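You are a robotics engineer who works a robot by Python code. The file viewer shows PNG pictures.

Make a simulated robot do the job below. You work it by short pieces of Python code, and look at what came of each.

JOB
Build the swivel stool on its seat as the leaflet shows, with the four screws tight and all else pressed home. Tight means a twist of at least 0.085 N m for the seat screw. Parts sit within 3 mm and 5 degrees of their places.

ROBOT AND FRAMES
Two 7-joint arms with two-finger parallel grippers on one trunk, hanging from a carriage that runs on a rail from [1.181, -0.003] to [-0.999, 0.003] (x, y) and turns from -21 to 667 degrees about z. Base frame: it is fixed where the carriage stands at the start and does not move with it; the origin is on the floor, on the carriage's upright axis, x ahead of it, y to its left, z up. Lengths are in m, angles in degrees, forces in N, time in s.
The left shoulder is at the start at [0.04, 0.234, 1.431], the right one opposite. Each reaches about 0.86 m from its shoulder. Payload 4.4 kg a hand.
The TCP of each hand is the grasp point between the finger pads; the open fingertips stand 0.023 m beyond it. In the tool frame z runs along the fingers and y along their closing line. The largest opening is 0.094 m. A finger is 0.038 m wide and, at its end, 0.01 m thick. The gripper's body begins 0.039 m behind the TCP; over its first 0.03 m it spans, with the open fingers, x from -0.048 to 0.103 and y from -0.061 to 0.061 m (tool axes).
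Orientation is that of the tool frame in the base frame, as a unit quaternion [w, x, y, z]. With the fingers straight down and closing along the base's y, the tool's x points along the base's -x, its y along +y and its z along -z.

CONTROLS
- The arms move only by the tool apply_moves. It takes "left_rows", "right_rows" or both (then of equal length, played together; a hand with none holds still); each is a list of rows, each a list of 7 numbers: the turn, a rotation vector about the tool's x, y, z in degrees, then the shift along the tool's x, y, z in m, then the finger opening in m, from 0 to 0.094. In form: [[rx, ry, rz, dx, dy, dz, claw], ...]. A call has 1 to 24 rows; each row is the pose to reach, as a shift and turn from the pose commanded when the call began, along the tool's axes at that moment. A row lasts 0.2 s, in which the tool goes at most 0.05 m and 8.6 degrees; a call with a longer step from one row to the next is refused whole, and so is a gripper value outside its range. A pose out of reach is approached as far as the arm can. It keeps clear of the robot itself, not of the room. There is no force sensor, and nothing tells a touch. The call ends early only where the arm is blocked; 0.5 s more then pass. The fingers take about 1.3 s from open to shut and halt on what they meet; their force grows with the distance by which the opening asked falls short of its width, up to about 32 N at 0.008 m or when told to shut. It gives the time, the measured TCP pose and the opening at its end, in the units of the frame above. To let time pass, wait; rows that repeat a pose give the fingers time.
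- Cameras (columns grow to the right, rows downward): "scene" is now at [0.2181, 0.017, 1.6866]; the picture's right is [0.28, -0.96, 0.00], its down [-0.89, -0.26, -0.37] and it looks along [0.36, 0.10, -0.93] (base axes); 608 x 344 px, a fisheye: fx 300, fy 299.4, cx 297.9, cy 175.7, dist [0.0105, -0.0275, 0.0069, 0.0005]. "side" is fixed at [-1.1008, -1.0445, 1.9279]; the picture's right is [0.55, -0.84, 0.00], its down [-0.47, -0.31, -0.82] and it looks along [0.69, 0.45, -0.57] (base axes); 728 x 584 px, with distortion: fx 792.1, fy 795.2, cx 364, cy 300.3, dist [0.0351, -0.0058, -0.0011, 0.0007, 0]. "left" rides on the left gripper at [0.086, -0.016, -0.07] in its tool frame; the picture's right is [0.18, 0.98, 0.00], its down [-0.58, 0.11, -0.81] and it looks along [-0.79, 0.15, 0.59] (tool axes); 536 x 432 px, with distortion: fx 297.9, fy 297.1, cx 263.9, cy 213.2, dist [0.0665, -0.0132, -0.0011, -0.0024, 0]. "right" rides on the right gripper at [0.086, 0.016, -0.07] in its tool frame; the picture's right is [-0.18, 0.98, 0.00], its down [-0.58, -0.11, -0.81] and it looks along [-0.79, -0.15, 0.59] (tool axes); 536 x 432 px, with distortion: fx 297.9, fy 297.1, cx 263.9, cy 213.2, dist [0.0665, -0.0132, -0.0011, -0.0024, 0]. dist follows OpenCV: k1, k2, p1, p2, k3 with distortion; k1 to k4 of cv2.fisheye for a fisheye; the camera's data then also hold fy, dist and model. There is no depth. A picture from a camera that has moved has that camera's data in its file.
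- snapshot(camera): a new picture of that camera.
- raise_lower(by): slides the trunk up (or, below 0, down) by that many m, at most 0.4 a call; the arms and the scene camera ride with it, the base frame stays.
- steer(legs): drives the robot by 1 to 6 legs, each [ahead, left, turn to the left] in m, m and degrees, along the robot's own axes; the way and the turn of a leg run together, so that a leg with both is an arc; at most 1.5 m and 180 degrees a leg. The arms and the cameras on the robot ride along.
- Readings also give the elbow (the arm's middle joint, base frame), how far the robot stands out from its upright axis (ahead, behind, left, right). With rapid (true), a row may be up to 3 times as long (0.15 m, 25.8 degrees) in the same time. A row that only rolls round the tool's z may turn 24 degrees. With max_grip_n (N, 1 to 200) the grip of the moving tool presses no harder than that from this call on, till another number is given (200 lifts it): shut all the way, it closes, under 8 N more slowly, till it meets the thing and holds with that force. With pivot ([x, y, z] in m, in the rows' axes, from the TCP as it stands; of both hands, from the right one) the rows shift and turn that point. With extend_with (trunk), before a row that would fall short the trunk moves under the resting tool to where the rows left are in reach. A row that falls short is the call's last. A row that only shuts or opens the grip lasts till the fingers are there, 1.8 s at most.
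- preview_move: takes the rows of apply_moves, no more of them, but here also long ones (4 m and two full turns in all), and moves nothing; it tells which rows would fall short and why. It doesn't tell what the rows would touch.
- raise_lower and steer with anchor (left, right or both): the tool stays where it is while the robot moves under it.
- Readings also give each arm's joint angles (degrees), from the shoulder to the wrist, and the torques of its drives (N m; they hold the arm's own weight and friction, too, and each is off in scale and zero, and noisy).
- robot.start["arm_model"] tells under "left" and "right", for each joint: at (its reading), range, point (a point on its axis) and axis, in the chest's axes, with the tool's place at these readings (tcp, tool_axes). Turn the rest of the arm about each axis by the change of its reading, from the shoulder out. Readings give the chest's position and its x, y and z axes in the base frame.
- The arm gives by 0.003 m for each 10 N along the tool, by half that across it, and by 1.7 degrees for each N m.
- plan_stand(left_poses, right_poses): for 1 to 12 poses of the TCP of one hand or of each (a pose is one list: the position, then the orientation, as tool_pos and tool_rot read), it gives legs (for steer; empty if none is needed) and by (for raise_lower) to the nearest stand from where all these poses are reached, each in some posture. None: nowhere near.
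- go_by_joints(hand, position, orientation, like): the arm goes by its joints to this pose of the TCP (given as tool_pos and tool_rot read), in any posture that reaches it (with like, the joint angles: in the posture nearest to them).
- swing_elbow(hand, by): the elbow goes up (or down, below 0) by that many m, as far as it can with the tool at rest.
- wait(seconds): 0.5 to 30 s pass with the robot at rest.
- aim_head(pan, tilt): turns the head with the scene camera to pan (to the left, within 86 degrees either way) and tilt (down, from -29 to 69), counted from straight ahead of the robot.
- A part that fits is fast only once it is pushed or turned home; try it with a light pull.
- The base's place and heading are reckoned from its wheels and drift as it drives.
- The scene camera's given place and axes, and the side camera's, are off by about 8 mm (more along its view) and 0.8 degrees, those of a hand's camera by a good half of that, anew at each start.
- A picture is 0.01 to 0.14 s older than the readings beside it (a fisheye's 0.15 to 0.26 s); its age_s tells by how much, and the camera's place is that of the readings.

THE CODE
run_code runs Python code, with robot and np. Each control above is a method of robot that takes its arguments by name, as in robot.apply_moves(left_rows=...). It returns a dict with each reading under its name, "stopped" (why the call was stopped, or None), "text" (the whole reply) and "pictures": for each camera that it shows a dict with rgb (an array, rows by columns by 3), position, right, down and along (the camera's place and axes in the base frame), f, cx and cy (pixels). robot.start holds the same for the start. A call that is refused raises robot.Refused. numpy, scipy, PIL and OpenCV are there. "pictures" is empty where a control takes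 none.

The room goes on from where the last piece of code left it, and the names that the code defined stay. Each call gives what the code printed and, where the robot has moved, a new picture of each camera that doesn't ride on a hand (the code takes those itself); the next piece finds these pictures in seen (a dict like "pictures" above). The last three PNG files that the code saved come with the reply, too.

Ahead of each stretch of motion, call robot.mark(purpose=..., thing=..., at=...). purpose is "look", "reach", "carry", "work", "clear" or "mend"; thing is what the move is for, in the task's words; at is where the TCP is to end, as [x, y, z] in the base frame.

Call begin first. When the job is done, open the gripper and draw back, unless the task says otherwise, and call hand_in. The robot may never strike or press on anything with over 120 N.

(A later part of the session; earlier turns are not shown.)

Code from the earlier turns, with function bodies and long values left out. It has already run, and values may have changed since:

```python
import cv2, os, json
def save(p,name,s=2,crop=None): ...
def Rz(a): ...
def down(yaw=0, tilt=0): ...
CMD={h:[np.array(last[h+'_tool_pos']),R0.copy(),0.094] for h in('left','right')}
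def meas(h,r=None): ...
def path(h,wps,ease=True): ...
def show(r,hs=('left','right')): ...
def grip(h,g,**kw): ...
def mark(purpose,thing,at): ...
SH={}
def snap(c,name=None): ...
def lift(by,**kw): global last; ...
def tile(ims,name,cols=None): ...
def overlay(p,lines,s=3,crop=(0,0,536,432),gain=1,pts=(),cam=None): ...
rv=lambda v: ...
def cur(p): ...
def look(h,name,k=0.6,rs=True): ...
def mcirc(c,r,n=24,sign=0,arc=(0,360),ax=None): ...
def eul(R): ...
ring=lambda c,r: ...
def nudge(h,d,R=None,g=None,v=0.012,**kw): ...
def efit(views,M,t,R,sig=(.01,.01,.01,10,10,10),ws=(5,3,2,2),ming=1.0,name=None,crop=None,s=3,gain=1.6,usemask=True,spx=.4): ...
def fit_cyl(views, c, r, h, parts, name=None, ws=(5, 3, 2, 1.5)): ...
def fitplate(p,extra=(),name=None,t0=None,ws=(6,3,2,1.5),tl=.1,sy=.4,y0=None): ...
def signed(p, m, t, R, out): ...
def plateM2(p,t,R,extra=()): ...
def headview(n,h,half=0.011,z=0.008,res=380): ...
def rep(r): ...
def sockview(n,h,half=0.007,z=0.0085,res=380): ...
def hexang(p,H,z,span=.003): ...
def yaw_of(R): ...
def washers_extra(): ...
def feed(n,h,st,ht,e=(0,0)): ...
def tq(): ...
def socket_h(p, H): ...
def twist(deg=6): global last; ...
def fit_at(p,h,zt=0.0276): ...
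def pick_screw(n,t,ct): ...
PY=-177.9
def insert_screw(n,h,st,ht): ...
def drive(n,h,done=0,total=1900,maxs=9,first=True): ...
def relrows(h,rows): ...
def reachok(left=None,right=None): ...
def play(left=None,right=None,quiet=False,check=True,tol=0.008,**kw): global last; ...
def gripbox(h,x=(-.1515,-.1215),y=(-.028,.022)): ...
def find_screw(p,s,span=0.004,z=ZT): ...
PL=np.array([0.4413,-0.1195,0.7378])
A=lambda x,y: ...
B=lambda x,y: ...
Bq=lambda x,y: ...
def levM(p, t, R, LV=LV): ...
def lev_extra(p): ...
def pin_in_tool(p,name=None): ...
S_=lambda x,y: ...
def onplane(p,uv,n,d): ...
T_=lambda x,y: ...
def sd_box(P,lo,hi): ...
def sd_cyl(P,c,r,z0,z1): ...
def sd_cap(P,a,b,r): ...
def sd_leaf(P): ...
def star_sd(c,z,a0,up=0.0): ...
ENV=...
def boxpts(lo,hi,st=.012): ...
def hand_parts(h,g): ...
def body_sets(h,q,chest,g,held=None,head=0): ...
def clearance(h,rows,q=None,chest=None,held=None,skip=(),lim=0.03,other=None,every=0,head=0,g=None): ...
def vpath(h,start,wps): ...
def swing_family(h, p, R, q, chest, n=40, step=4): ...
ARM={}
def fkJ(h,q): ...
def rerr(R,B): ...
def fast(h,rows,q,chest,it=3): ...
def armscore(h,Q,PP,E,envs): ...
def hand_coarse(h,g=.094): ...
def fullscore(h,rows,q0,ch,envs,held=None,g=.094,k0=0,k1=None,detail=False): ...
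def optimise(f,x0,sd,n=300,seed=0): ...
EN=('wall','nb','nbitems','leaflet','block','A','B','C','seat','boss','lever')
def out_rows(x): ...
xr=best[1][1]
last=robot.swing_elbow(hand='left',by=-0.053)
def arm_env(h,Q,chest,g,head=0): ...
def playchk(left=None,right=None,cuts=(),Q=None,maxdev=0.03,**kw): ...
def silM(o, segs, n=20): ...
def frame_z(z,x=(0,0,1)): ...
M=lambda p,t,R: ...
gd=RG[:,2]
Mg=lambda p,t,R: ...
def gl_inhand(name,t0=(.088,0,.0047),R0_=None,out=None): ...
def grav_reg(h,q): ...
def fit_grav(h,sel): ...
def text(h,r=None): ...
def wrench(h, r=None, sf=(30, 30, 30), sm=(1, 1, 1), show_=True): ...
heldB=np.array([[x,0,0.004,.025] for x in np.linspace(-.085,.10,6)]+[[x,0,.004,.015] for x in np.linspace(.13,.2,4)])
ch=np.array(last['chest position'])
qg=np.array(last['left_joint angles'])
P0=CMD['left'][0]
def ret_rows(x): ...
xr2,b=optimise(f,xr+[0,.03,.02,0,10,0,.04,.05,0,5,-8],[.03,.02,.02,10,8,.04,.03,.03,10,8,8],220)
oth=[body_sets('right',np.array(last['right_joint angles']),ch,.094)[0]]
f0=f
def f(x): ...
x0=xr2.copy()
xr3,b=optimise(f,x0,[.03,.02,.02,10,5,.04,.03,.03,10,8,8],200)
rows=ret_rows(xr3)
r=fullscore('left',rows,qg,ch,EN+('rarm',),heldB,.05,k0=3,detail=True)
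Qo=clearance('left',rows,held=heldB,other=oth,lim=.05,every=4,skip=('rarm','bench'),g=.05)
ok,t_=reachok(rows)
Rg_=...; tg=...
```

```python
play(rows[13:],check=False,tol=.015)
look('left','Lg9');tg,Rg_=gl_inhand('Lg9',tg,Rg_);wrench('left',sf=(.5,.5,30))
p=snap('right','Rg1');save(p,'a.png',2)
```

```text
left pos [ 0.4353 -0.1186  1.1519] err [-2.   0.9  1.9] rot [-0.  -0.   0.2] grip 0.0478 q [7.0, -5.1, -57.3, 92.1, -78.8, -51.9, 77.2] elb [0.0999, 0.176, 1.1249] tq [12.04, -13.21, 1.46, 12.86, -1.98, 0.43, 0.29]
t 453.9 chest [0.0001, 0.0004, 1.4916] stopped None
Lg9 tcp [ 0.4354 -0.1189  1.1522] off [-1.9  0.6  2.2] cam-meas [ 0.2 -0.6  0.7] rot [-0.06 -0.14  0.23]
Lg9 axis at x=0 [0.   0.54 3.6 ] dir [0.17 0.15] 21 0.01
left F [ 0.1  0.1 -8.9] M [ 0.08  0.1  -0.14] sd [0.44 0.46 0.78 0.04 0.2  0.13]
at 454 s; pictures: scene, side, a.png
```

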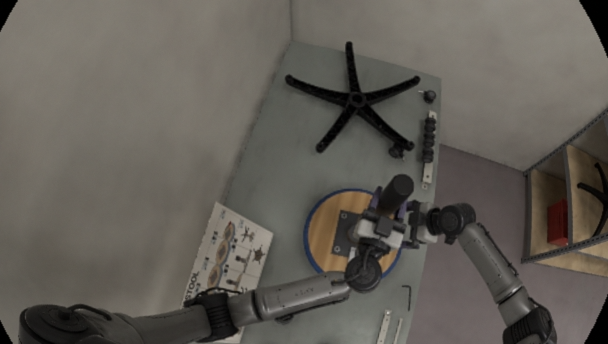

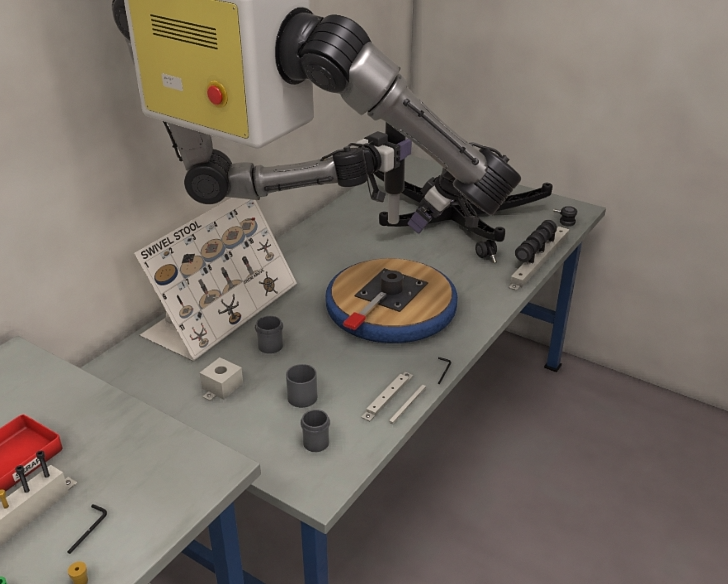

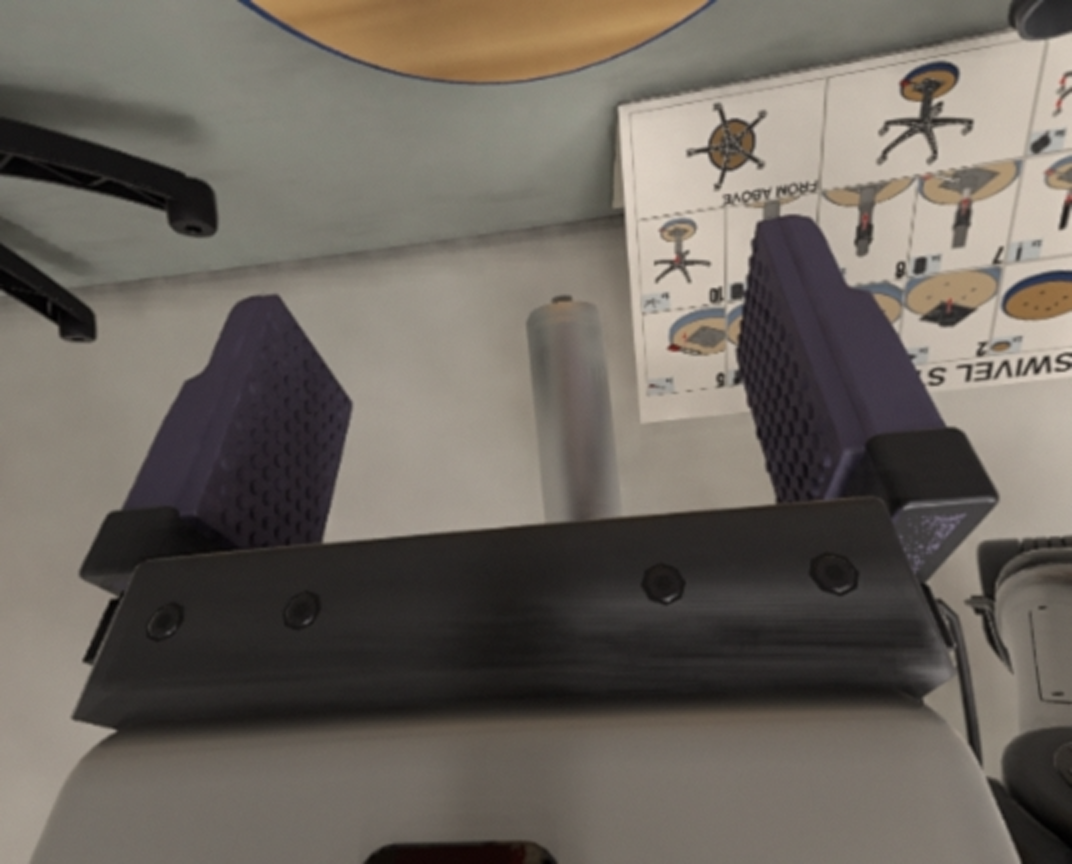

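```python
lift(-0.13)
look('left','Lg10');p=look('right','Rg2');save(p,'a.png',2)
tile([cv2.rotate(overlay(SH['Rg1'],[],9,(320,20,410,110)),cv2.ROTATE_180),cv2.rotate(overlay(SH['L2'],[],8,(225,0,325,60)),cv2.ROTATE_180)],'b.png')
```

```text
left pos [ 0.4348 -0.1201  1.023 ] err [-2.5 -0.6  3. ] rot [-0.1  0.2  0. ] grip 0.0478 q [7.3, -5.0, -57.8, 91.8, -78.7, -52.3, 77.7] elb [0.1046, 0.1765, 1.0014] tq [11.52, -12.69, 1.52, 12.72, -2.0, 0.35, 0.26]
right pos [ 0.4454 -0.2176  0.8647] err [-0.9  1.9  4.7] rot [ 0.2  0.1 -0. ] grip 0.0939 q [30.6, 44.0, -61.7, 88.0, 78.9, -56.2, -65.0] elb [0.1991, -0.4749, 1.1219] tq [13.45, 6.7, 6.7, 3.69, 0.33, 0.36, -0.09]
t 456.0 chest [-0.0, 0.0014, 1.3643] stopped None
Lg10 tcp [ 0.4351 -0.1196  1.0232] off [-2.2 -0.1  3.2] cam-meas [0.7 1.  0.5] rot [-0.11  0.13  0.01]
Rg2 tcp [ 0.4447 -0.2179  0.8649] off [-1.6  1.6  4.9] cam-meas [-1.3 -0.5  0.4] rot [0.26 0.24 0.01]
at 456 s; pictures: scene, side, a.png, b.png
```

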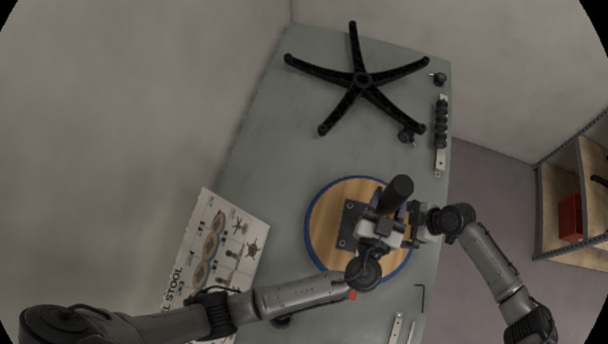

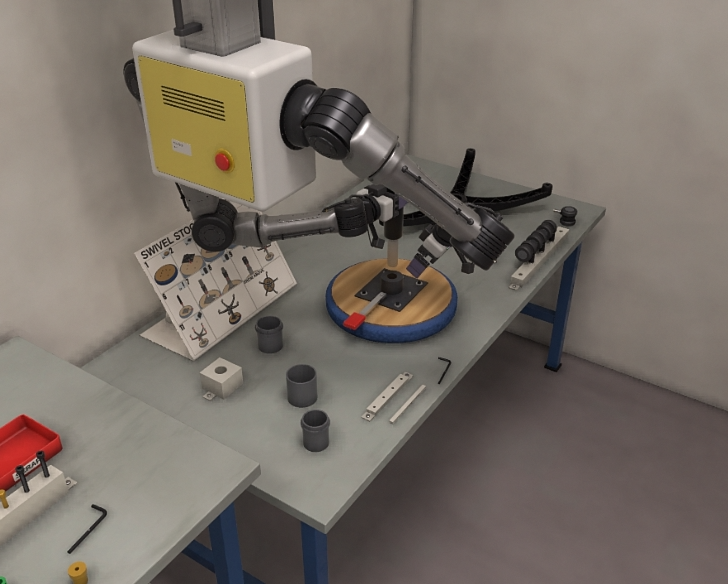

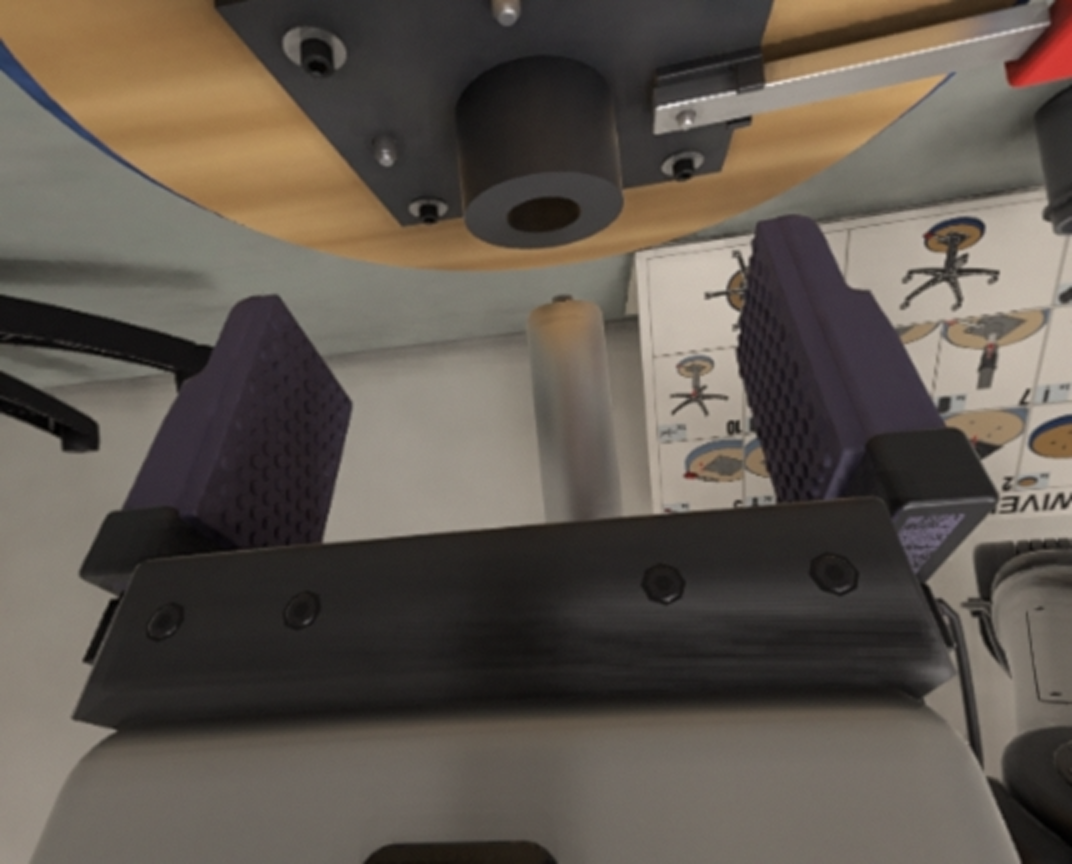

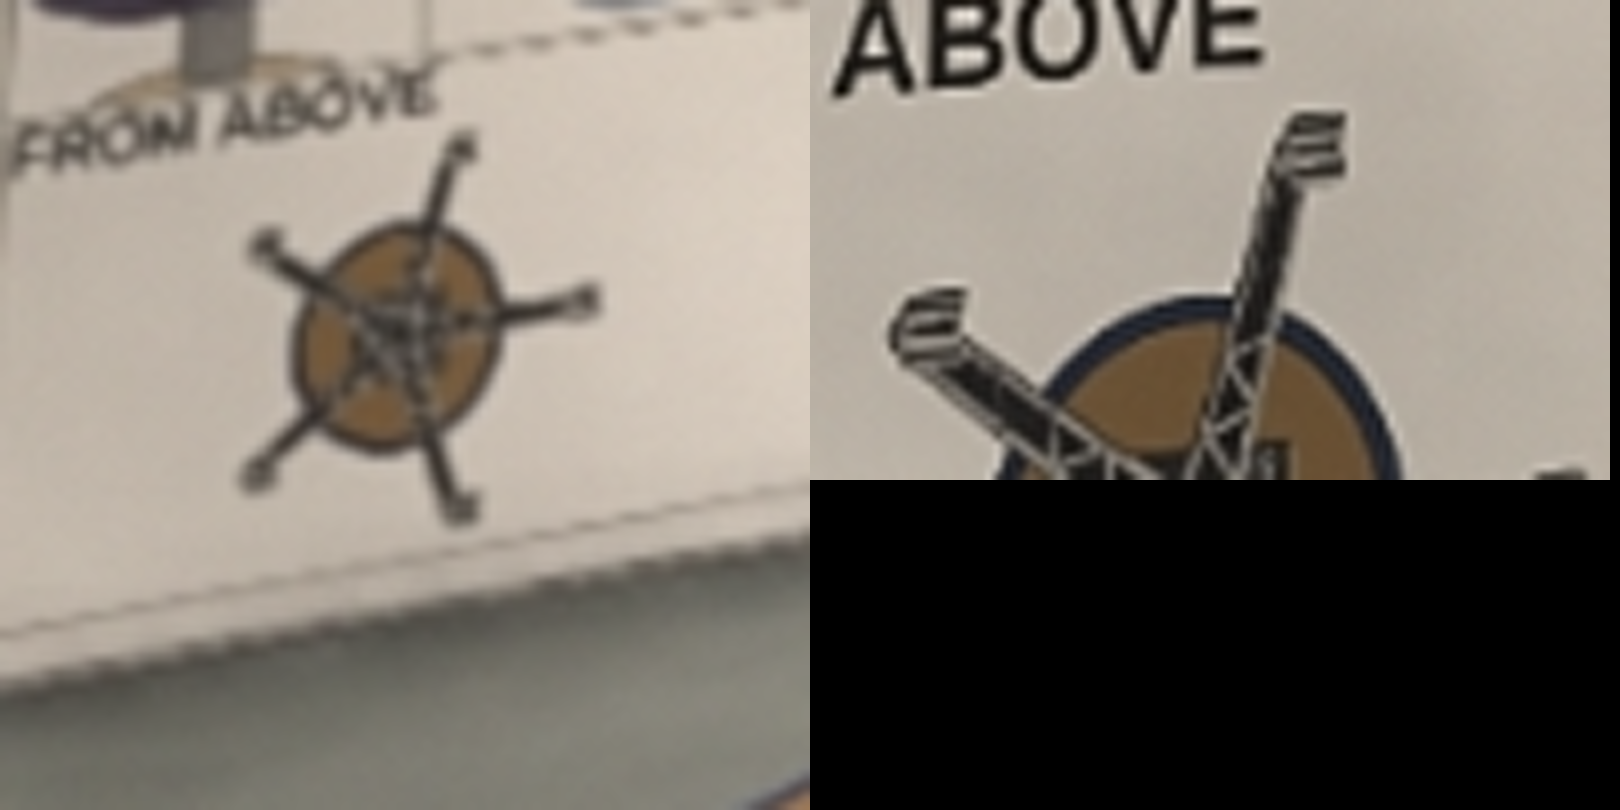

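```python
p=SH['Rg2'];c=cur(p)
def pl_extra(): return washers_extra()+[(PL+Rz(PY)@[x,0,.008],.013) for x in np.arange(.045,.2,.008)]
t,R,i=fitplate(p,pl_extra(),'a.png',tl=.15);print('plate',t,eul(R),i);TPg=(t,R)
def gl_pred(n):
    L=SH[n];ax=L['Rt']@np.array([-1,np.radians(.17),np.radians(.15)]);return L['tcp']+L['Rt']@[0,.0005,.0036],ax
o_,ax=gl_pred('Lg10');tip=o_-ax*.206;print('tip by left arm',tip,'axis',np.degrees(ax[:2]))
L=[[tip+frame_z(ax,(1,0,0))@x for x in ring(np.array([0,0,z]),.014)] for z in (0,.03,.06)]
tile([overlay(p,[],7,(235,90,335,200),1.0),overlay(p,L,7,(235,90,335,200),1.0)],'b.png')
```

```text
plate [ 0.441  -0.1186  0.7377] [-177.85   -0.03   -0.05] {'n': 189, 'med': 0.1, 'sd': array([0.04, 0.15, 0.08, 0.06, 0.04, 0.07])}
tip by left arm [ 0.4382 -0.1207  0.8172] axis [0.1593 0.3175]
at 456 s; pictures: a.png, b.png
```

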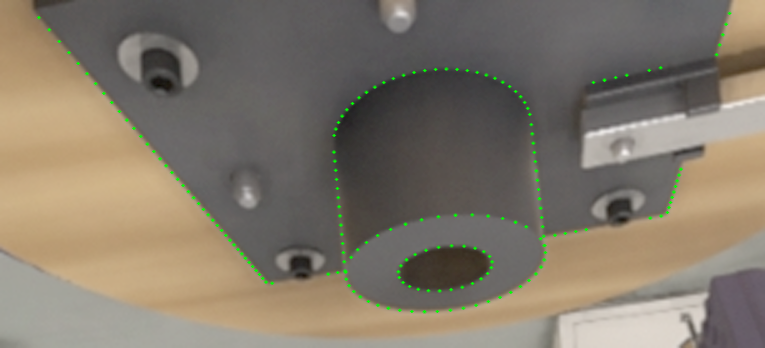

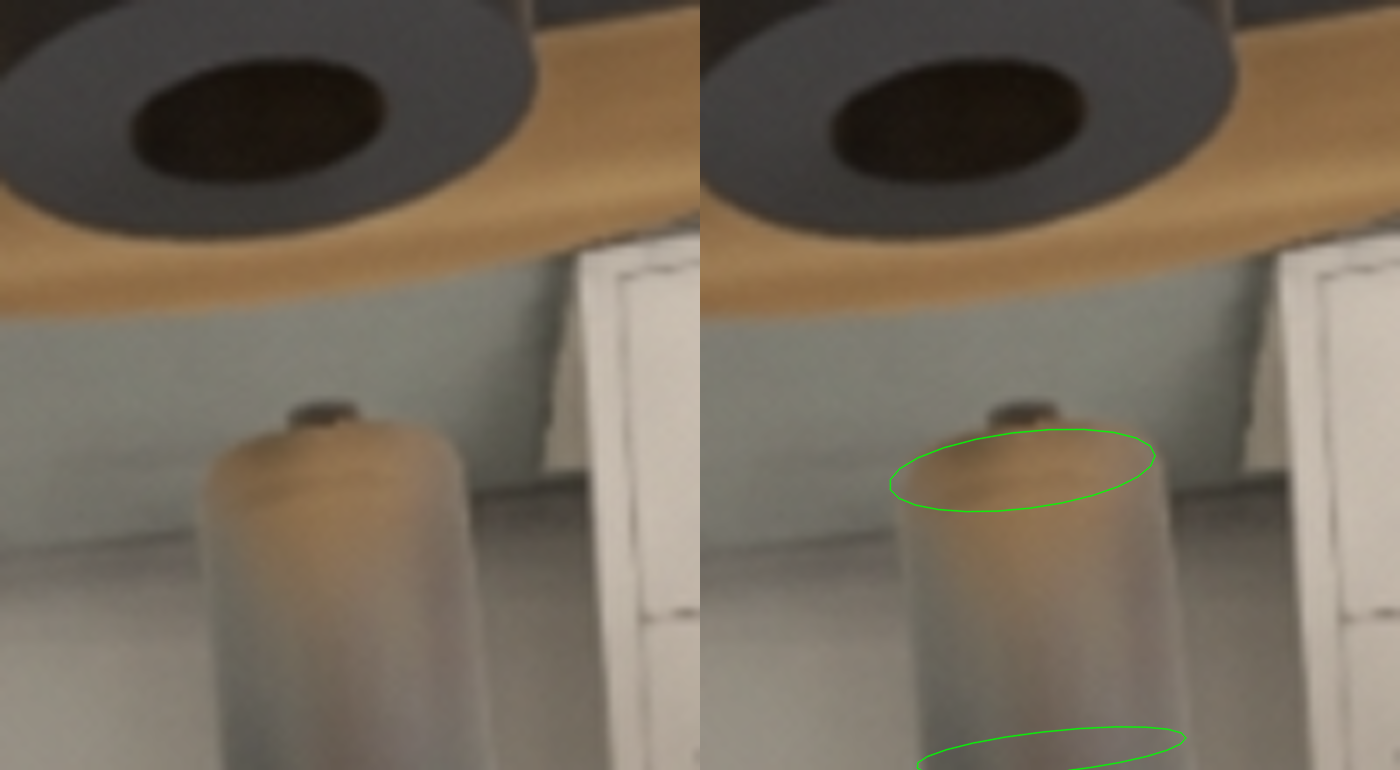

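```python
def avg(cam,name,n=5):
    S=[snap(cam) for k in range(n)];s=dict(S[0]);s['rgb']=np.mean([x['rgb'] for x in S],0).round().astype(np.uint8);s={k:v for k,v in s.items() if not k.startswith('_')};SH[name]=s;return s
def rod_fit(n,ln,out=None,z0=.004,z1=.075):
    o_,ax=gl_pred(ln);tip=o_-ax*.2075;M=lambda p,t,R:silM(R.T@(p['position']-t),[(z0,.014,z1,.014)],40)
    t,R,i=efit([cur(SH[n])],M,tip,frame_z(ax,(1,0,0)),sig=(.003,.003,.0001,.2,.3,.001),ws=(4,2,1.5),ming=.6,name=out,s=4);print('rod',np.round(t*1e3,2),'by arm',np.round(tip*1e3,2),'axis',np.round(np.degrees(R[:2,2]),2),i['n'],i['med'],i['sd'][:2]);return t,R
tr_,Rr_=rod_fit('Rg2','Lg10','a.png')
s=avg('side','Sg1')
def side_lat(n,ln,out=None):
    s=cur(SH[n]);o_,ax=gl_pred(ln);tip=o_-ax*.2075;v=PL-s['position'];lat=np.array([-v[1],v[0],0]);lat/=np.linalg.norm(lat)
    tb,Rb,ib=efit([s],lambda p,t,R:plateM2(p,t,R,pl_extra()+[(tip+[0,0,z],.016) for z in (0,.02,.04)]),PL,Rz(PY),sig=(.004,.004,.0001,.01,.01,.1),ws=(2,1.5,1),usemask=False)
    M=lambda p,t,R:silM(R.T@(p['position']-t),[(.006,.014,.07,.014),(.09,.025,.15,.025)],16)
    t,R,i=efit([s],M,tip,frame_z(ax,(1,0,0)),sig=(.003,.003,.0001,.1,.1,.001),ws=(2,1.5,1),usemask=False,name=out,s=8)
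    print('side: plate',np.round(tb*1e3,1),ib['n'],'rod minus socket along',np.round(lat,2),round((t-tb)@lat*1e3,2),i['n'],i['med']);return lat,(t-tb)@lat
side_lat('Sg1','Lg10','b.png')
```

```text
rod [ 437.42 -119.95  815.75] by arm [ 438.2  -120.7   815.75] axis [0.5  0.37] 80 0.2 [0.08 0.58]
side: plate [ 441.4 -119.4  737.8] 236 rod minus socket along [-0.52  0.86  0.  ] -0.13 56 0.16
at 456 s; pictures: a.png, b.png
```

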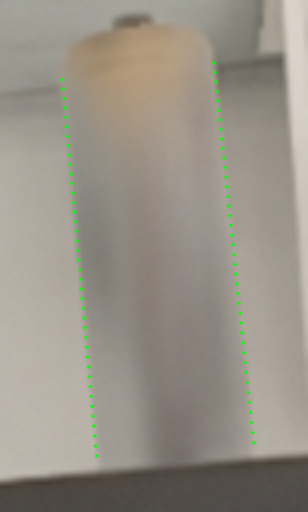

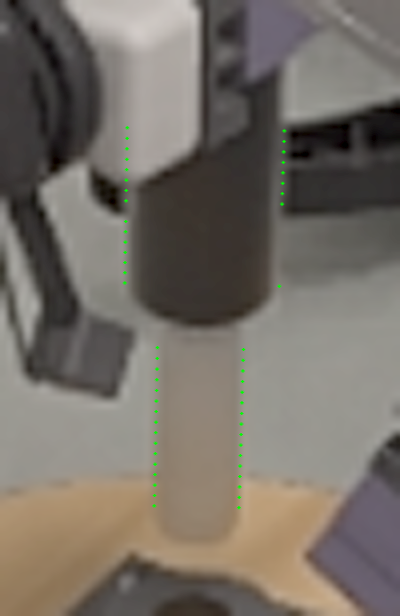

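```python
Rc=rv(np.radians([0.35,-0.3,0]));print(np.degrees((Rc@np.array([np.radians(.3),np.radians(.35),1]))[:2]))
nudge('left',(0.0025,0.0005,-0.0335),R=Rc@CMD['left'][1],v=0.008)
def gl_check(k):
    look('left','Lg%d'%k,0,False);p=snap('right','Rg%d'%k);avg('side','Sg%d'%k,3)
    o_,ax=gl_pred('Lg%d'%k);tipz=(o_-ax*.2075)[2];z0=max(.004,.786-tipz)
    tr_,Rr_=rod_fit('Rg%d'%k,'Lg%d'%k,None,z0,.075);lat,d=side_lat('Sg%d'%k,'Lg%d'%k)
    e=tr_[:2]-TPg[0][:2];dy=(d-lat[0]*e[0])/lat[1];print('rod minus socket: right cam',np.round(e*1e3,2),'dy by side',round(dy*1e3,2),'tip above boss',round((tipz-.7778)*1e3,1))
    tile([overlay(p,[],6,(220,20,340,200),1.3)],'a.png');return np.array([e[0],.5*(e[1]+dy)])
e=gl_check(11)
```

```text
[-0. -0.]
left pos [ 0.4389 -0.1197  0.989 ] err [-0.9 -0.7  2.5] rot [-0.2  0.1 -0.5] grip 0.0478 q [8.0, -4.3, -58.7, 85.8, -83.0, -51.7, 85.6] elb [0.1062, 0.1807, 1.0007] tq [12.33, -12.96, 2.11, 12.86, -2.0, -0.03, 0.25]
t 457.7 chest [-0.0001, 0.0015, 1.3643] stopped None
Lg11 tcp [ 0.4382 -0.1194  0.989 ] off [-1.6 -0.4  2.5] cam-meas [-1.4  0.5  0. ] rot [-0.17 -0.13 -0.54]
rod [ 441.26 -117.86  781.55] by arm [ 442.81 -119.92  781.55] axis [0.03 0.15] 78 0.29 [0.09 0.64]
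side: plate [ 441.4 -119.4  737.8] 211 rod minus socket along [-0.52  0.86  0.  ] -0.11 61 0.2
rod minus socket: right cam [0.25 0.7 ] dy by side 0.03 tip above boss 3.8
at 458 s; pictures: scene, side, a.png
```

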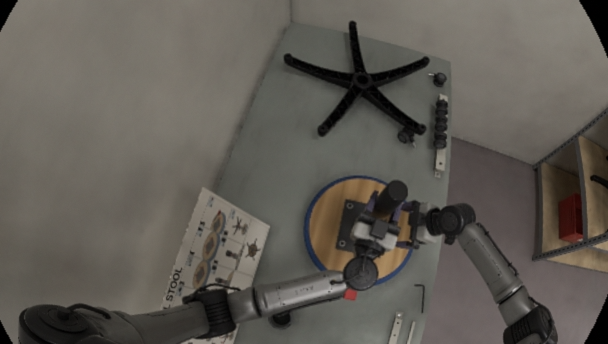

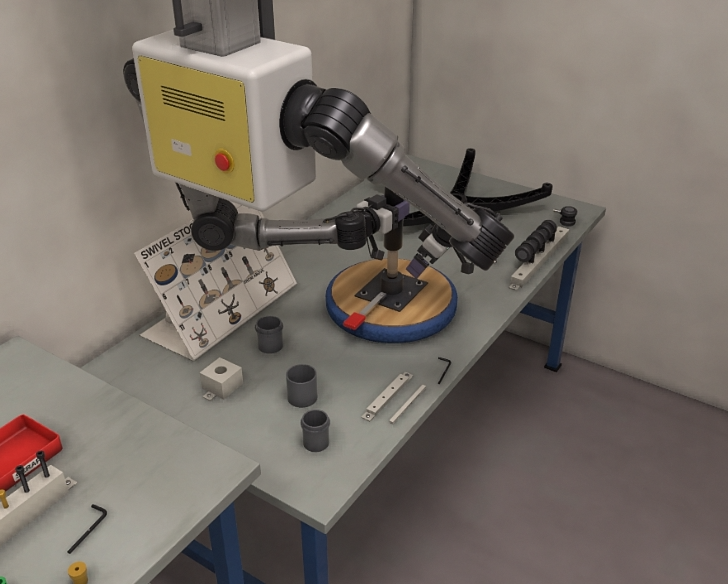

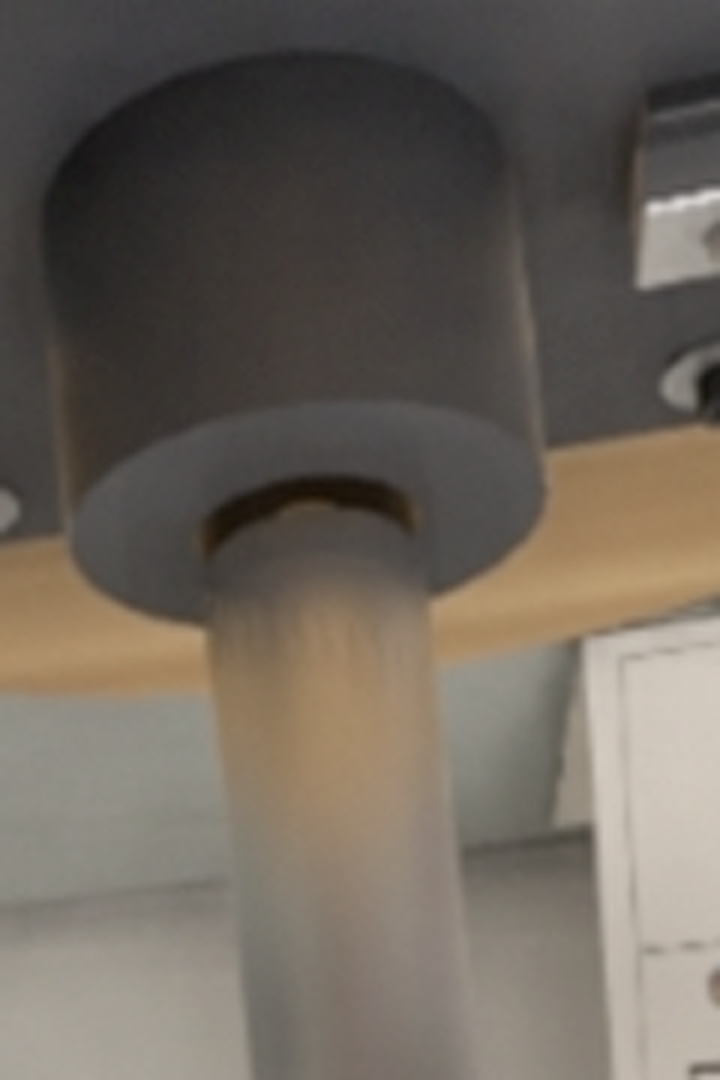

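```python
nudge('left',(0,-0.0002,-0.010),v=0.003,tol=.02);w=wrench('left')
if w[2]<-3:
    nudge('left',(0,0,-0.018),v=0.005,tol=.02);w=wrench('left')
look('left','Lg12',0,False);p=snap('right','Rg12');tile([overlay(p,[],4,(200,20,380,260),1.3)],'a.png')
```

```text
left pos [ 0.4387 -0.1199  0.9801] err [-1.1 -0.7  3.6] rot [-0.   0.1 -0.5] grip 0.0478 q [8.2, -4.4, -59.0, 84.1, -83.9, -51.8, 87.4] elb [0.1073, 0.1776, 1.0004] tq [11.88, -13.46, 2.07, 13.25, -2.08, 0.03, 0.39]
t 458.9 chest [-0.0001, 0.0016, 1.3643] stopped None
left F [ 1.  -0.3 -9.6] M [ 0.19  0.14 -0.04] sd [1.15 1.46 0.99 0.05 0.22 0.25]
left pos [ 0.4382 -0.1196  0.9615] err [-1.6 -0.4  3. ] rot [-0.1 -0.1 -0.7] grip 0.0478 q [8.6, -4.3, -59.7, 80.5, -86.4, -52.2, 92.1] elb [0.1124, 0.1776, 0.9996] tq [12.75, -12.54, 2.24, 12.25, -1.97, -0.32, 0.31]
t 460.5 chest [-0.0, 0.0016, 1.3643] stopped None
left F [-1.3  0.7 -7.3] M [ 0.14  0.35 -0.25] sd [1.16 1.47 1.06 0.05 0.23 0.25]
Lg12 tcp [ 0.4385 -0.1189  0.9614] off [-1.3  0.3  2.9] cam-meas [ 0.6  1.4 -0.2] rot [-0.13 -0.25 -0.58]
at 460 s; pictures: scene, side, a.png
```

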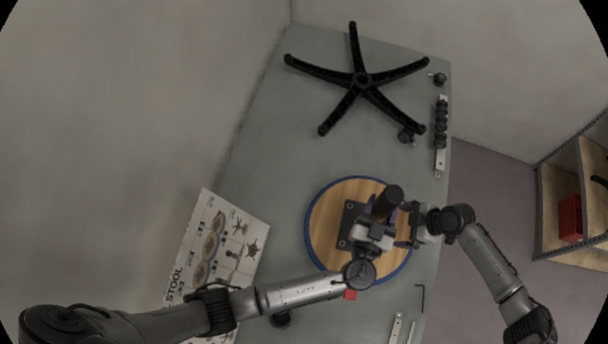

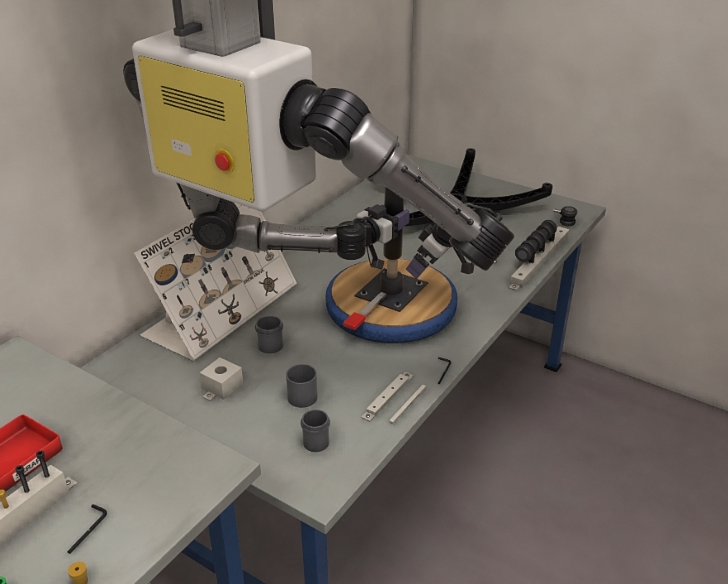

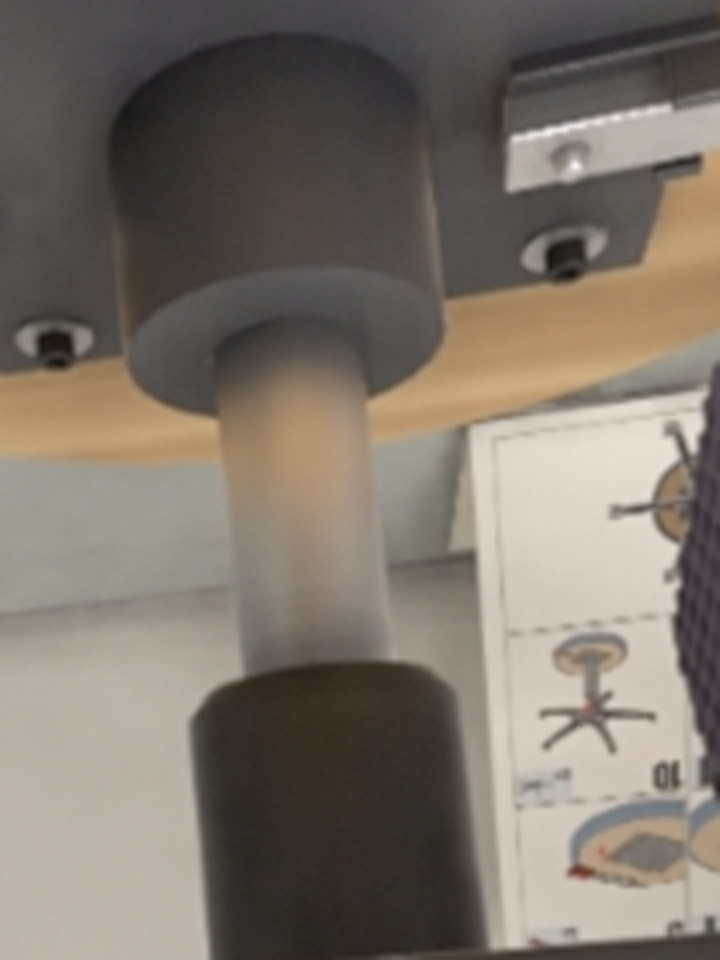

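```python
def junc_z(name):
    p=cur(snap('right',name));z0=meas('left')[0][2]-.12
    def M(pp,t,R):
        o=pp['position']-t;a=np.degrees(np.arctan2(o[1],o[0]));return mcirc((0,0,0),.0228,24,arc=(a-50,a+50))
    t,R,i=efit([p],M,[TPg[0][0],TPg[0][1],z0],np.eye(3),sig=(.00001,.00001,.01,.001,.001,.001),ws=(9,4,2),ming=5);return round(t[2]*1e3,2),i['n']
print(junc_z('Rg13'))
mark('work','gas lift',(0.4385,-0.119,0.95))
for k in range(6):
    nudge('left',(0,0,-0.005),v=0.003,tol=.03,quiet=True);w=wrench('left');print('  z',meas('left')[0],'err',np.round((meas('left')[0]-CMD['left'][0])*1e3,1),'junction',junc_z('Rg13'))
    if w[2]>8: break
tile([overlay(SH['Rg13'],[],4,(200,20,380,260),1.3)],'a.png')
```

```text
(np.float64(841.97), 24)
left F [ 1.1  0.3 -7.7] M [ 0.16  0.25 -0.15] sd [1.16 1.48 1.08 0.05 0.23 0.25]
  z [ 0.4382 -0.1203  0.956 ] err [-1.6 -1.1  2.5] junction (np.float64(836.65), 24)
left F [  0.4   0.2 -10.1] M [ 0.06 -0.16 -0.12] sd [1.16 1.49 1.1  0.05 0.24 0.25]
  z [ 0.4379 -0.1196  0.9517] err [-1.9 -0.4  3.2] junction (np.float64(831.8), 24)
left F [-2.2  3.4  5. ] M [ 0.26  0.44 -0.43] sd [1.17 1.49 1.11 0.05 0.24 0.25]
  z [ 0.4401 -0.1207  0.9508] err [ 0.3 -1.5  7.3] junction (np.float64(830.61), 23)
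left F [-4.3  6.2 14.9] M [ 0.27  0.25 -0.34] sd [1.16 1.5  1.13 0.05 0.24 0.25]
  z [ 0.4399 -0.1205  0.949 ] err [ 0.1 -1.3 10.5] junction (np.float64(829.23), 23)
at 465 s; pictures: scene, side, a.png
```

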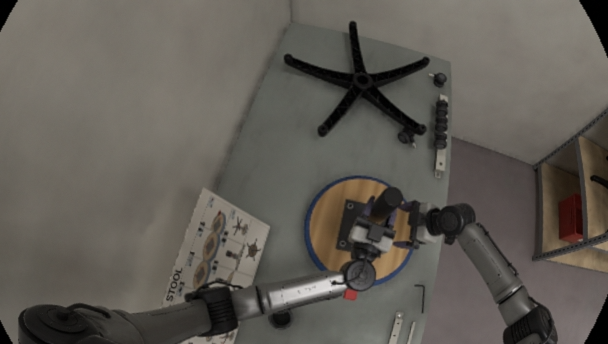

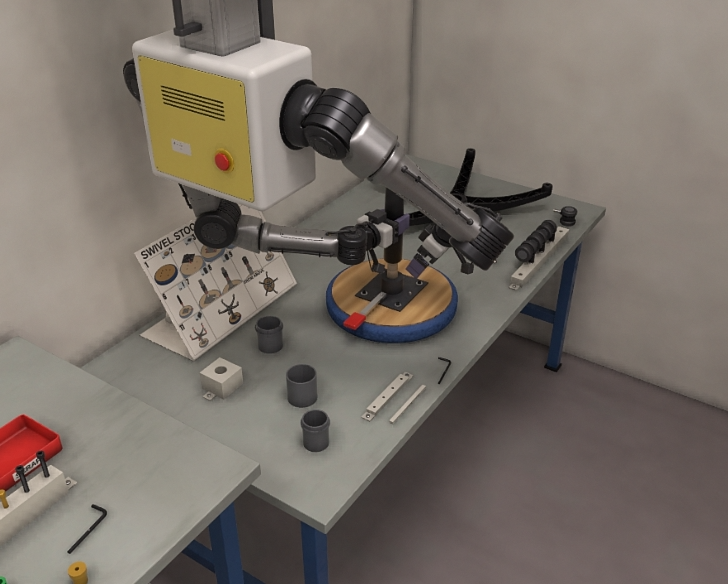

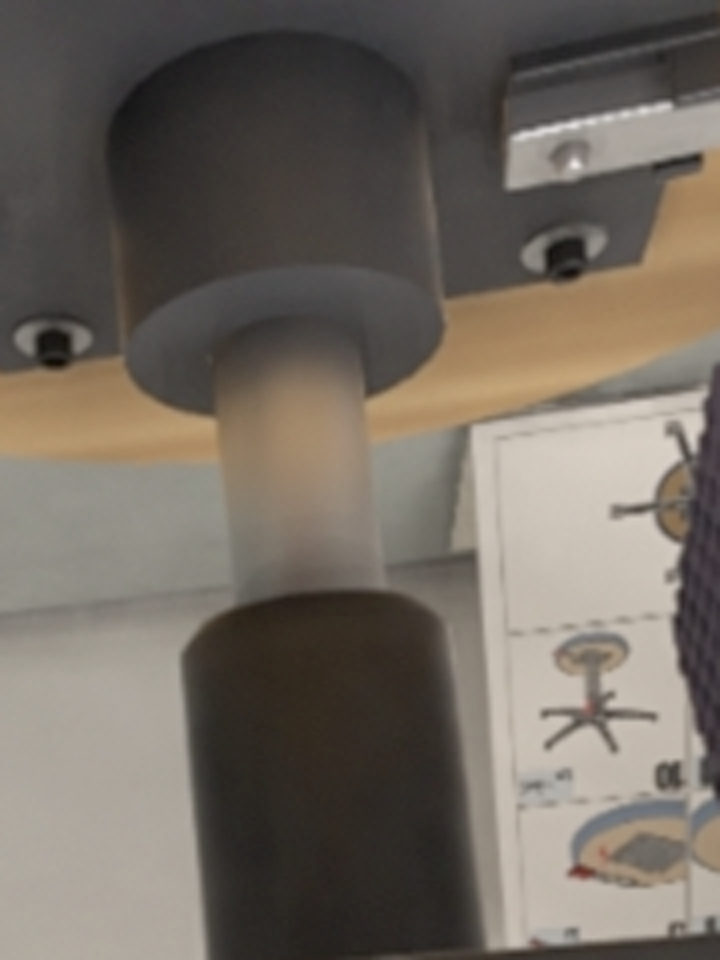

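```python
for k in range(2):
    nudge('left',(0,0,-0.004),v=0.003,tol=.03,quiet=True);w=wrench('left');print('  z',meas('left')[0],'err',np.round((meas('left')[0]-CMD['left'][0])*1e3,1),'junction',junc_z('Rg14'),'plate',fitplate(SH['Rg14'],pl_extra()+[(PL+[0,0,.05],.016)],tl=.15)[0])
    if w[2]>27: break
show(last,('left',))
```

```text
left F [-8.2 10.7 27.3] M [ 0.44  0.69 -0.44] sd [1.17 1.5  1.13 0.05 0.24 0.25]
  z [ 0.44   -0.1205  0.949 ] err [ 0.2 -1.3 14.5] junction (np.float64(829.39), 24) plate [ 0.4421 -0.1185  0.7376]
left pos [ 0.44   -0.1205  0.949 ] err [ 0.2 -1.3 14.5] rot [-0.2 -0.7 -0.4] grip 0.0478 q [9.3, -4.8, -60.4, 77.1, -88.8, -52.9, 95.9] elb [0.1148, 0.176, 1.0005] tq [2.21, -5.27, 0.63, -1.1, 2.25, 1.31, 0.57]
t 465.4 chest [0.0003, 0.0009, 1.3637] stopped None
at 465 s; pictures: scene, side
```

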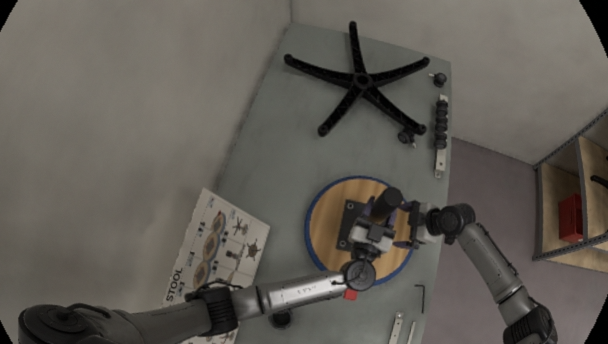

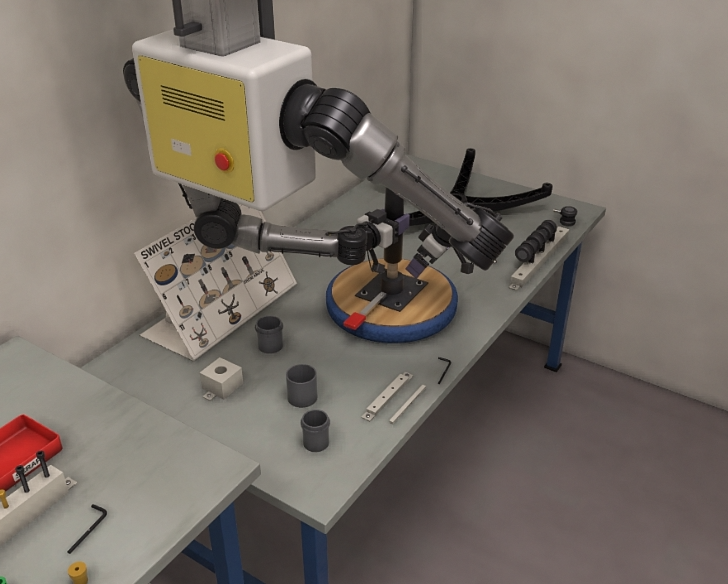

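```python
nudge('left',(0,0,0.0115+0.0025),v=0.005,tol=.03);w=wrench('left');print('junction',junc_z('Rg15'),'plate',fitplate(SH['Rg15'],pl_extra()+[(PL+[0,0,.05],.016)],tl=.15)[0])
```

```text
left pos [ 0.44   -0.1204  0.949 ] err [ 0.2 -1.2  0.5] rot [-0.  -0.2 -0.3] grip 0.0478 q [9.1, -4.6, -60.1, 77.8, -87.9, -52.6, 94.9] elb [0.111, 0.1768, 1.001] tq [13.59, -14.77, 2.29, 14.73, -2.72, -0.68, 0.28]
t 466.6 chest [0.0002, -0.0001, 1.3642] stopped None
left F [  1.7  -0.4 -13.9] M [ 0.09  0.2  -0.3 ] sd [1.16 1.49 1.12 0.05 0.24 0.25]
junction (np.float64(828.91), 24) plate [ 0.442  -0.1195  0.7373]
at 467 s; pictures: scene, side
```

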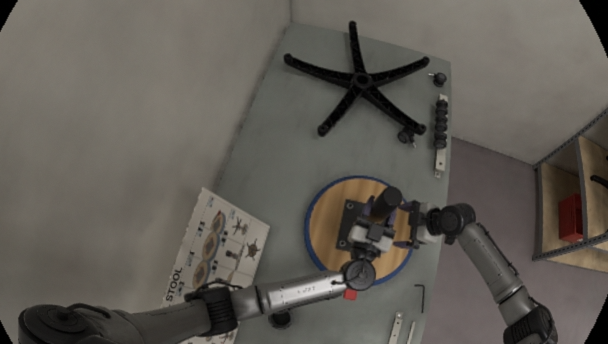

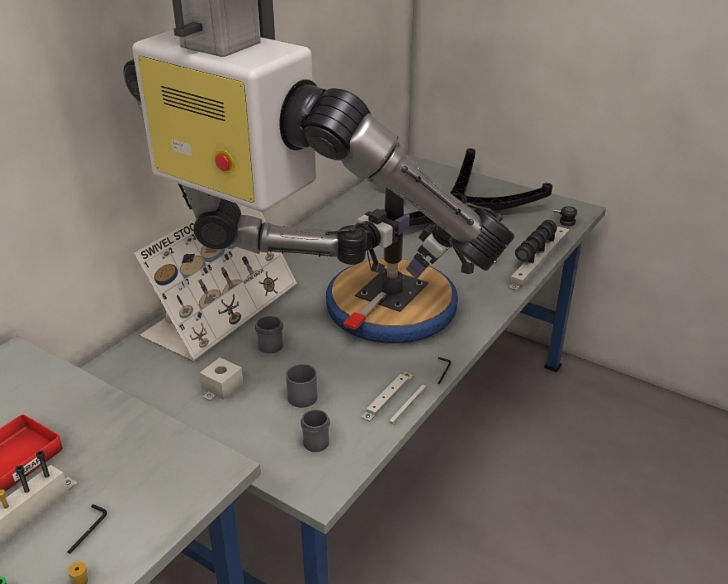

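```python
nudge('left',(0,0,0.0022),v=0.003,tol=.03);w=wrench('left');print('junction',junc_z('Rg16'))
```

```text
left pos [ 0.4401 -0.1204  0.949 ] err [ 0.3 -1.2 -1.7] rot [-0.  -0.1 -0.5] grip 0.0478 q [9.0, -4.6, -60.0, 77.8, -87.7, -52.5, 94.8] elb [0.111, 0.1768, 1.001] tq [14.33, -14.96, 2.4, 17.5, -3.29, -0.94, 0.18]
t 467.1 chest [0.0001, -0.0001, 1.3645] stopped None
left F [  6.4  -6.6 -22.5] M [-0.1  -0.5   0.38] sd [1.17 1.49 1.12 0.05 0.24 0.25]
junction (np.float64(828.81), 24)
at 467 s; pictures: scene, side
```

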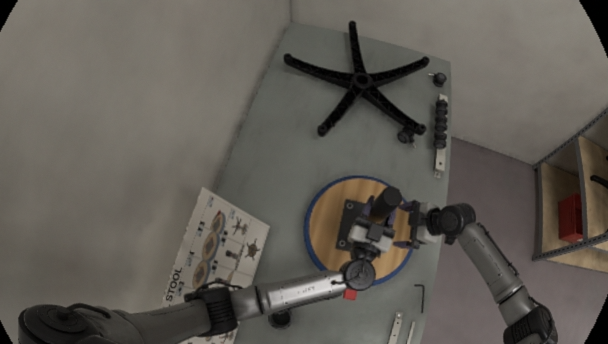

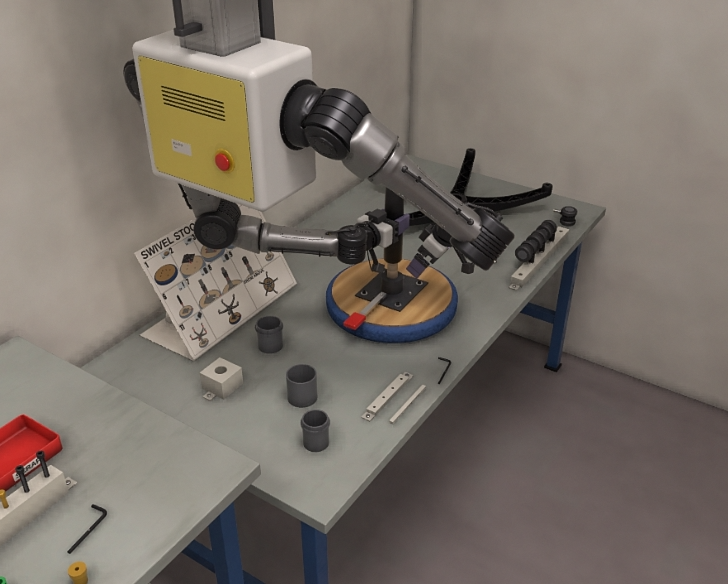

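```python
COL=np.array([0.4417,-0.1194]);ENV['col']=lambda P:sd_cyl(P,COL,.025,.77,1.053);ENV.pop('rarm',None)
s=cur(avg('side','Ss1'));ims=[];SL={}
for k,c0,r_ in (('C',(-.0975,-.2596),.0285),('A',(.119,.0445),.032),('B',(.0045,-.145),.035)):
    x,m=fit_cyl([s],np.array(c0),r_,.073,('top',),ims,ws=(2,1.5,1));print(k,np.round(x*1e3,1),m);SL[k]=np.array(c0)
tile(ims,'a.png')
def side_R(az,t=12): return down(az+180,-(90-t))
def allik(h,p,R,chest,n=40,seed=0):
    rng=np.random.default_rng(seed);m=ARM[h];out=[]
    for k in range(n):
        q=m['lo']+(m['hi']-m['lo'])*rng.uniform(.1,.9,7)
        for it in range(40):
            a,B,P,J=fkJ(h,q);e=np.r_[p-chest-a,rerr(R,B)*.3];J=J*np.r_[1,1,1,.3,.3,.3][:,None];d=np.degrees(J.T@np.linalg.solve(J@J.T+1e-3*np.eye(6),e));q=np.clip(q+d*min(1,25/np.abs(d).max()),m['lo']+3,m['hi']-3)
            if np.linalg.norm(e)<2e-4: out.append((np.round(q),np.round(P[3]+chest,2)));break
    return sorted(out,key=lambda x:x[0][2])
ch=np.array(last['chest position'])
for k in 'CAB':
    print(k)
    for q,e in allik('right',np.r_[SL[k],.73],side_R(90),ch,25)[::2]: print('  ',q,e)
print('column')
for q,e in allik('right',np.r_[COL,1.11],side_R(90),ch,25)[::2]: print('  ',q,e)
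```

```text
C [ -96.7 -259.2   28.    73.3] 0.16
A [117.9  43.6  30.6  74.5] 0.3
B [   5.  -144.    34.4   74.2] 0.3
Traceback (most recent call last):
  File "code183", line 5, in <module>
    tile(ims,'a.png')
    ~~~~^^^^^^^^^^^^^
  File "code14", line 42, in tile
    cols=cols or len(ims); H=max(i.shape[0] for i in ims);W=max(i.shape[1] for i in ims)
                             ~~~^^^^^^^^^^^^^^^^^^^^^^^^^
ValueError: max() iterable argument is empty
at 467 s; pictures: none, as the robot has not moved
```

```python
def side_R(az,t=12): return down(az+180,-(90-t))
def allik(h,p,R,chest,n=40,seed=0):
    rng=np.random.default_rng(seed);m=ARM[h];out=[]
    for k in range(n):
        q=m['lo']+(m['hi']-m['lo'])*rng.uniform(.1,.9,7)
        for it in range(40):
            a,B,P,J=fkJ(h,q);e=np.r_[p-chest-a,rerr(R,B)*.3];J=J*np.r_[1,1,1,.3,.3,.3][:,None];d=np.degrees(J.T@np.linalg.solve(J@J.T+1e-3*np.eye(6),e));q=np.clip(q+d*min(1,25/np.abs(d).max()),m['lo']+3,m['hi']-3)
            if np.linalg.norm(e)<2e-4: out.append((np.round(q),np.round(P[3]+chest,2)));break
    return sorted(out,key=lambda x:x[0][2])
ch=np.array(last['chest position']);print(side_R(90))
for k in 'CAB':
    print(k)
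    for q,e in allik('right',np.r_[SL[k],.73],side_R(90),ch,30)[::2]: print('  ',q,e)
print('column')
for q,e in allik('right',np.r_[COL,1.11],side_R(90),ch,30)[::2]: print('  ',q,e)
```

```text
[[ 0.      1.      0.    ]
 [ 0.2079 -0.      0.9781]
 [ 0.9781  0.     -0.2079]]
C
   [  -4.   42. -109.   58. -161.  -65.  -22.] [ 0.01 -0.47  1.07]
   [ -38.   31.  -26.   58.  -53.   75. -168.] [-0.14 -0.41  1.09]
   [ -41.   14.   10.   58.  -87.   94. -161.] [-0.17 -0.33  1.07]
   [ -38.    6.   25.   58. -102.  103. -162.] [-0.17 -0.29  1.06]
   [ -37.    4.   30.   58. -108.  106. -163.] [-0.16 -0.27  1.05]
   [ 10.   1. 144.  58. 119. 112. 141.] [ 0.08 -0.26  0.99]
   [ 10.   1. 144.  58. 119. 112. 141.] [ 0.08 -0.26  0.99]
A
   [  27.   13. -129.   67. -123.  -41.  -25.] [ 0.19 -0.3   1.03]
   [  14.   19. -103.   67. -161.  -32.   -4.] [ 0.12 -0.33  1.01]
   [   7.   20.  -89.   67.   -5.   31. -169.] [ 0.08 -0.33  1.  ]
   [  -9.   15.  -57.   67.  -53.   40. -141.] [-0.   -0.31  1.  ]
   [ -22.   -2.  -19.   67.  -93.   63. -132.] [-0.08 -0.21  1.01]
B
   [   7.   38. -109.   71. -159.  -48.  -16.] [ 0.07 -0.44  1.05]
   [   6.   38. -107.   71. -161.  -48.  -15.] [ 0.06 -0.44  1.05]
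   [ -29.   29.  -38.   71.  -53.   58. -153.] [-0.1  -0.4   1.06]
   [ -36.    0.   12.   71. -100.   91. -146.] [-0.15 -0.24  1.04]
   [ -32.  -11.   30.   71. -118.  104. -150.] [-0.13 -0.18  1.03]
   [ -26.  -18.   45.   71.   47. -112.   24.] [-0.1  -0.14  1.03]
   [ 23. -14. 144.  71. 125. 108. 146.] [ 0.16 -0.16  1.02]
   [  23.  -14.  144.   71.  -55. -108.  -34.] [ 0.16 -0.16  1.02]
column
   [  89.   49. -127.  109.   25.   33. -141.] [ 0.3  -0.5   1.34]
   [  86.   50. -123.  109. -161.  -32.   44.] [ 0.3  -0.51  1.33]
   [ 34.  49. -54. 109. -53.  44. -76.] [ 0.2  -0.5   1.16]
   [ 17.  33. -24. 109. -75.  65. -63.] [ 0.16 -0.43  1.06]
   [ 12.  16.  -7. 109. -87.  84. -60.] [ 0.15 -0.34  1.02]
   [ 12.   7.   1. 109. -94.  95. -60.] [ 0.14 -0.28  1.01]
   [  14.   -8.   14.  109. -104.  112.  -63.] [ 0.16 -0.19  1.01]
   [  14.   -8.   14.  109.   76. -112.  117.] [ 0.16 -0.19  1.01]
at 467 s; pictures: none, as the robot has not moved
```

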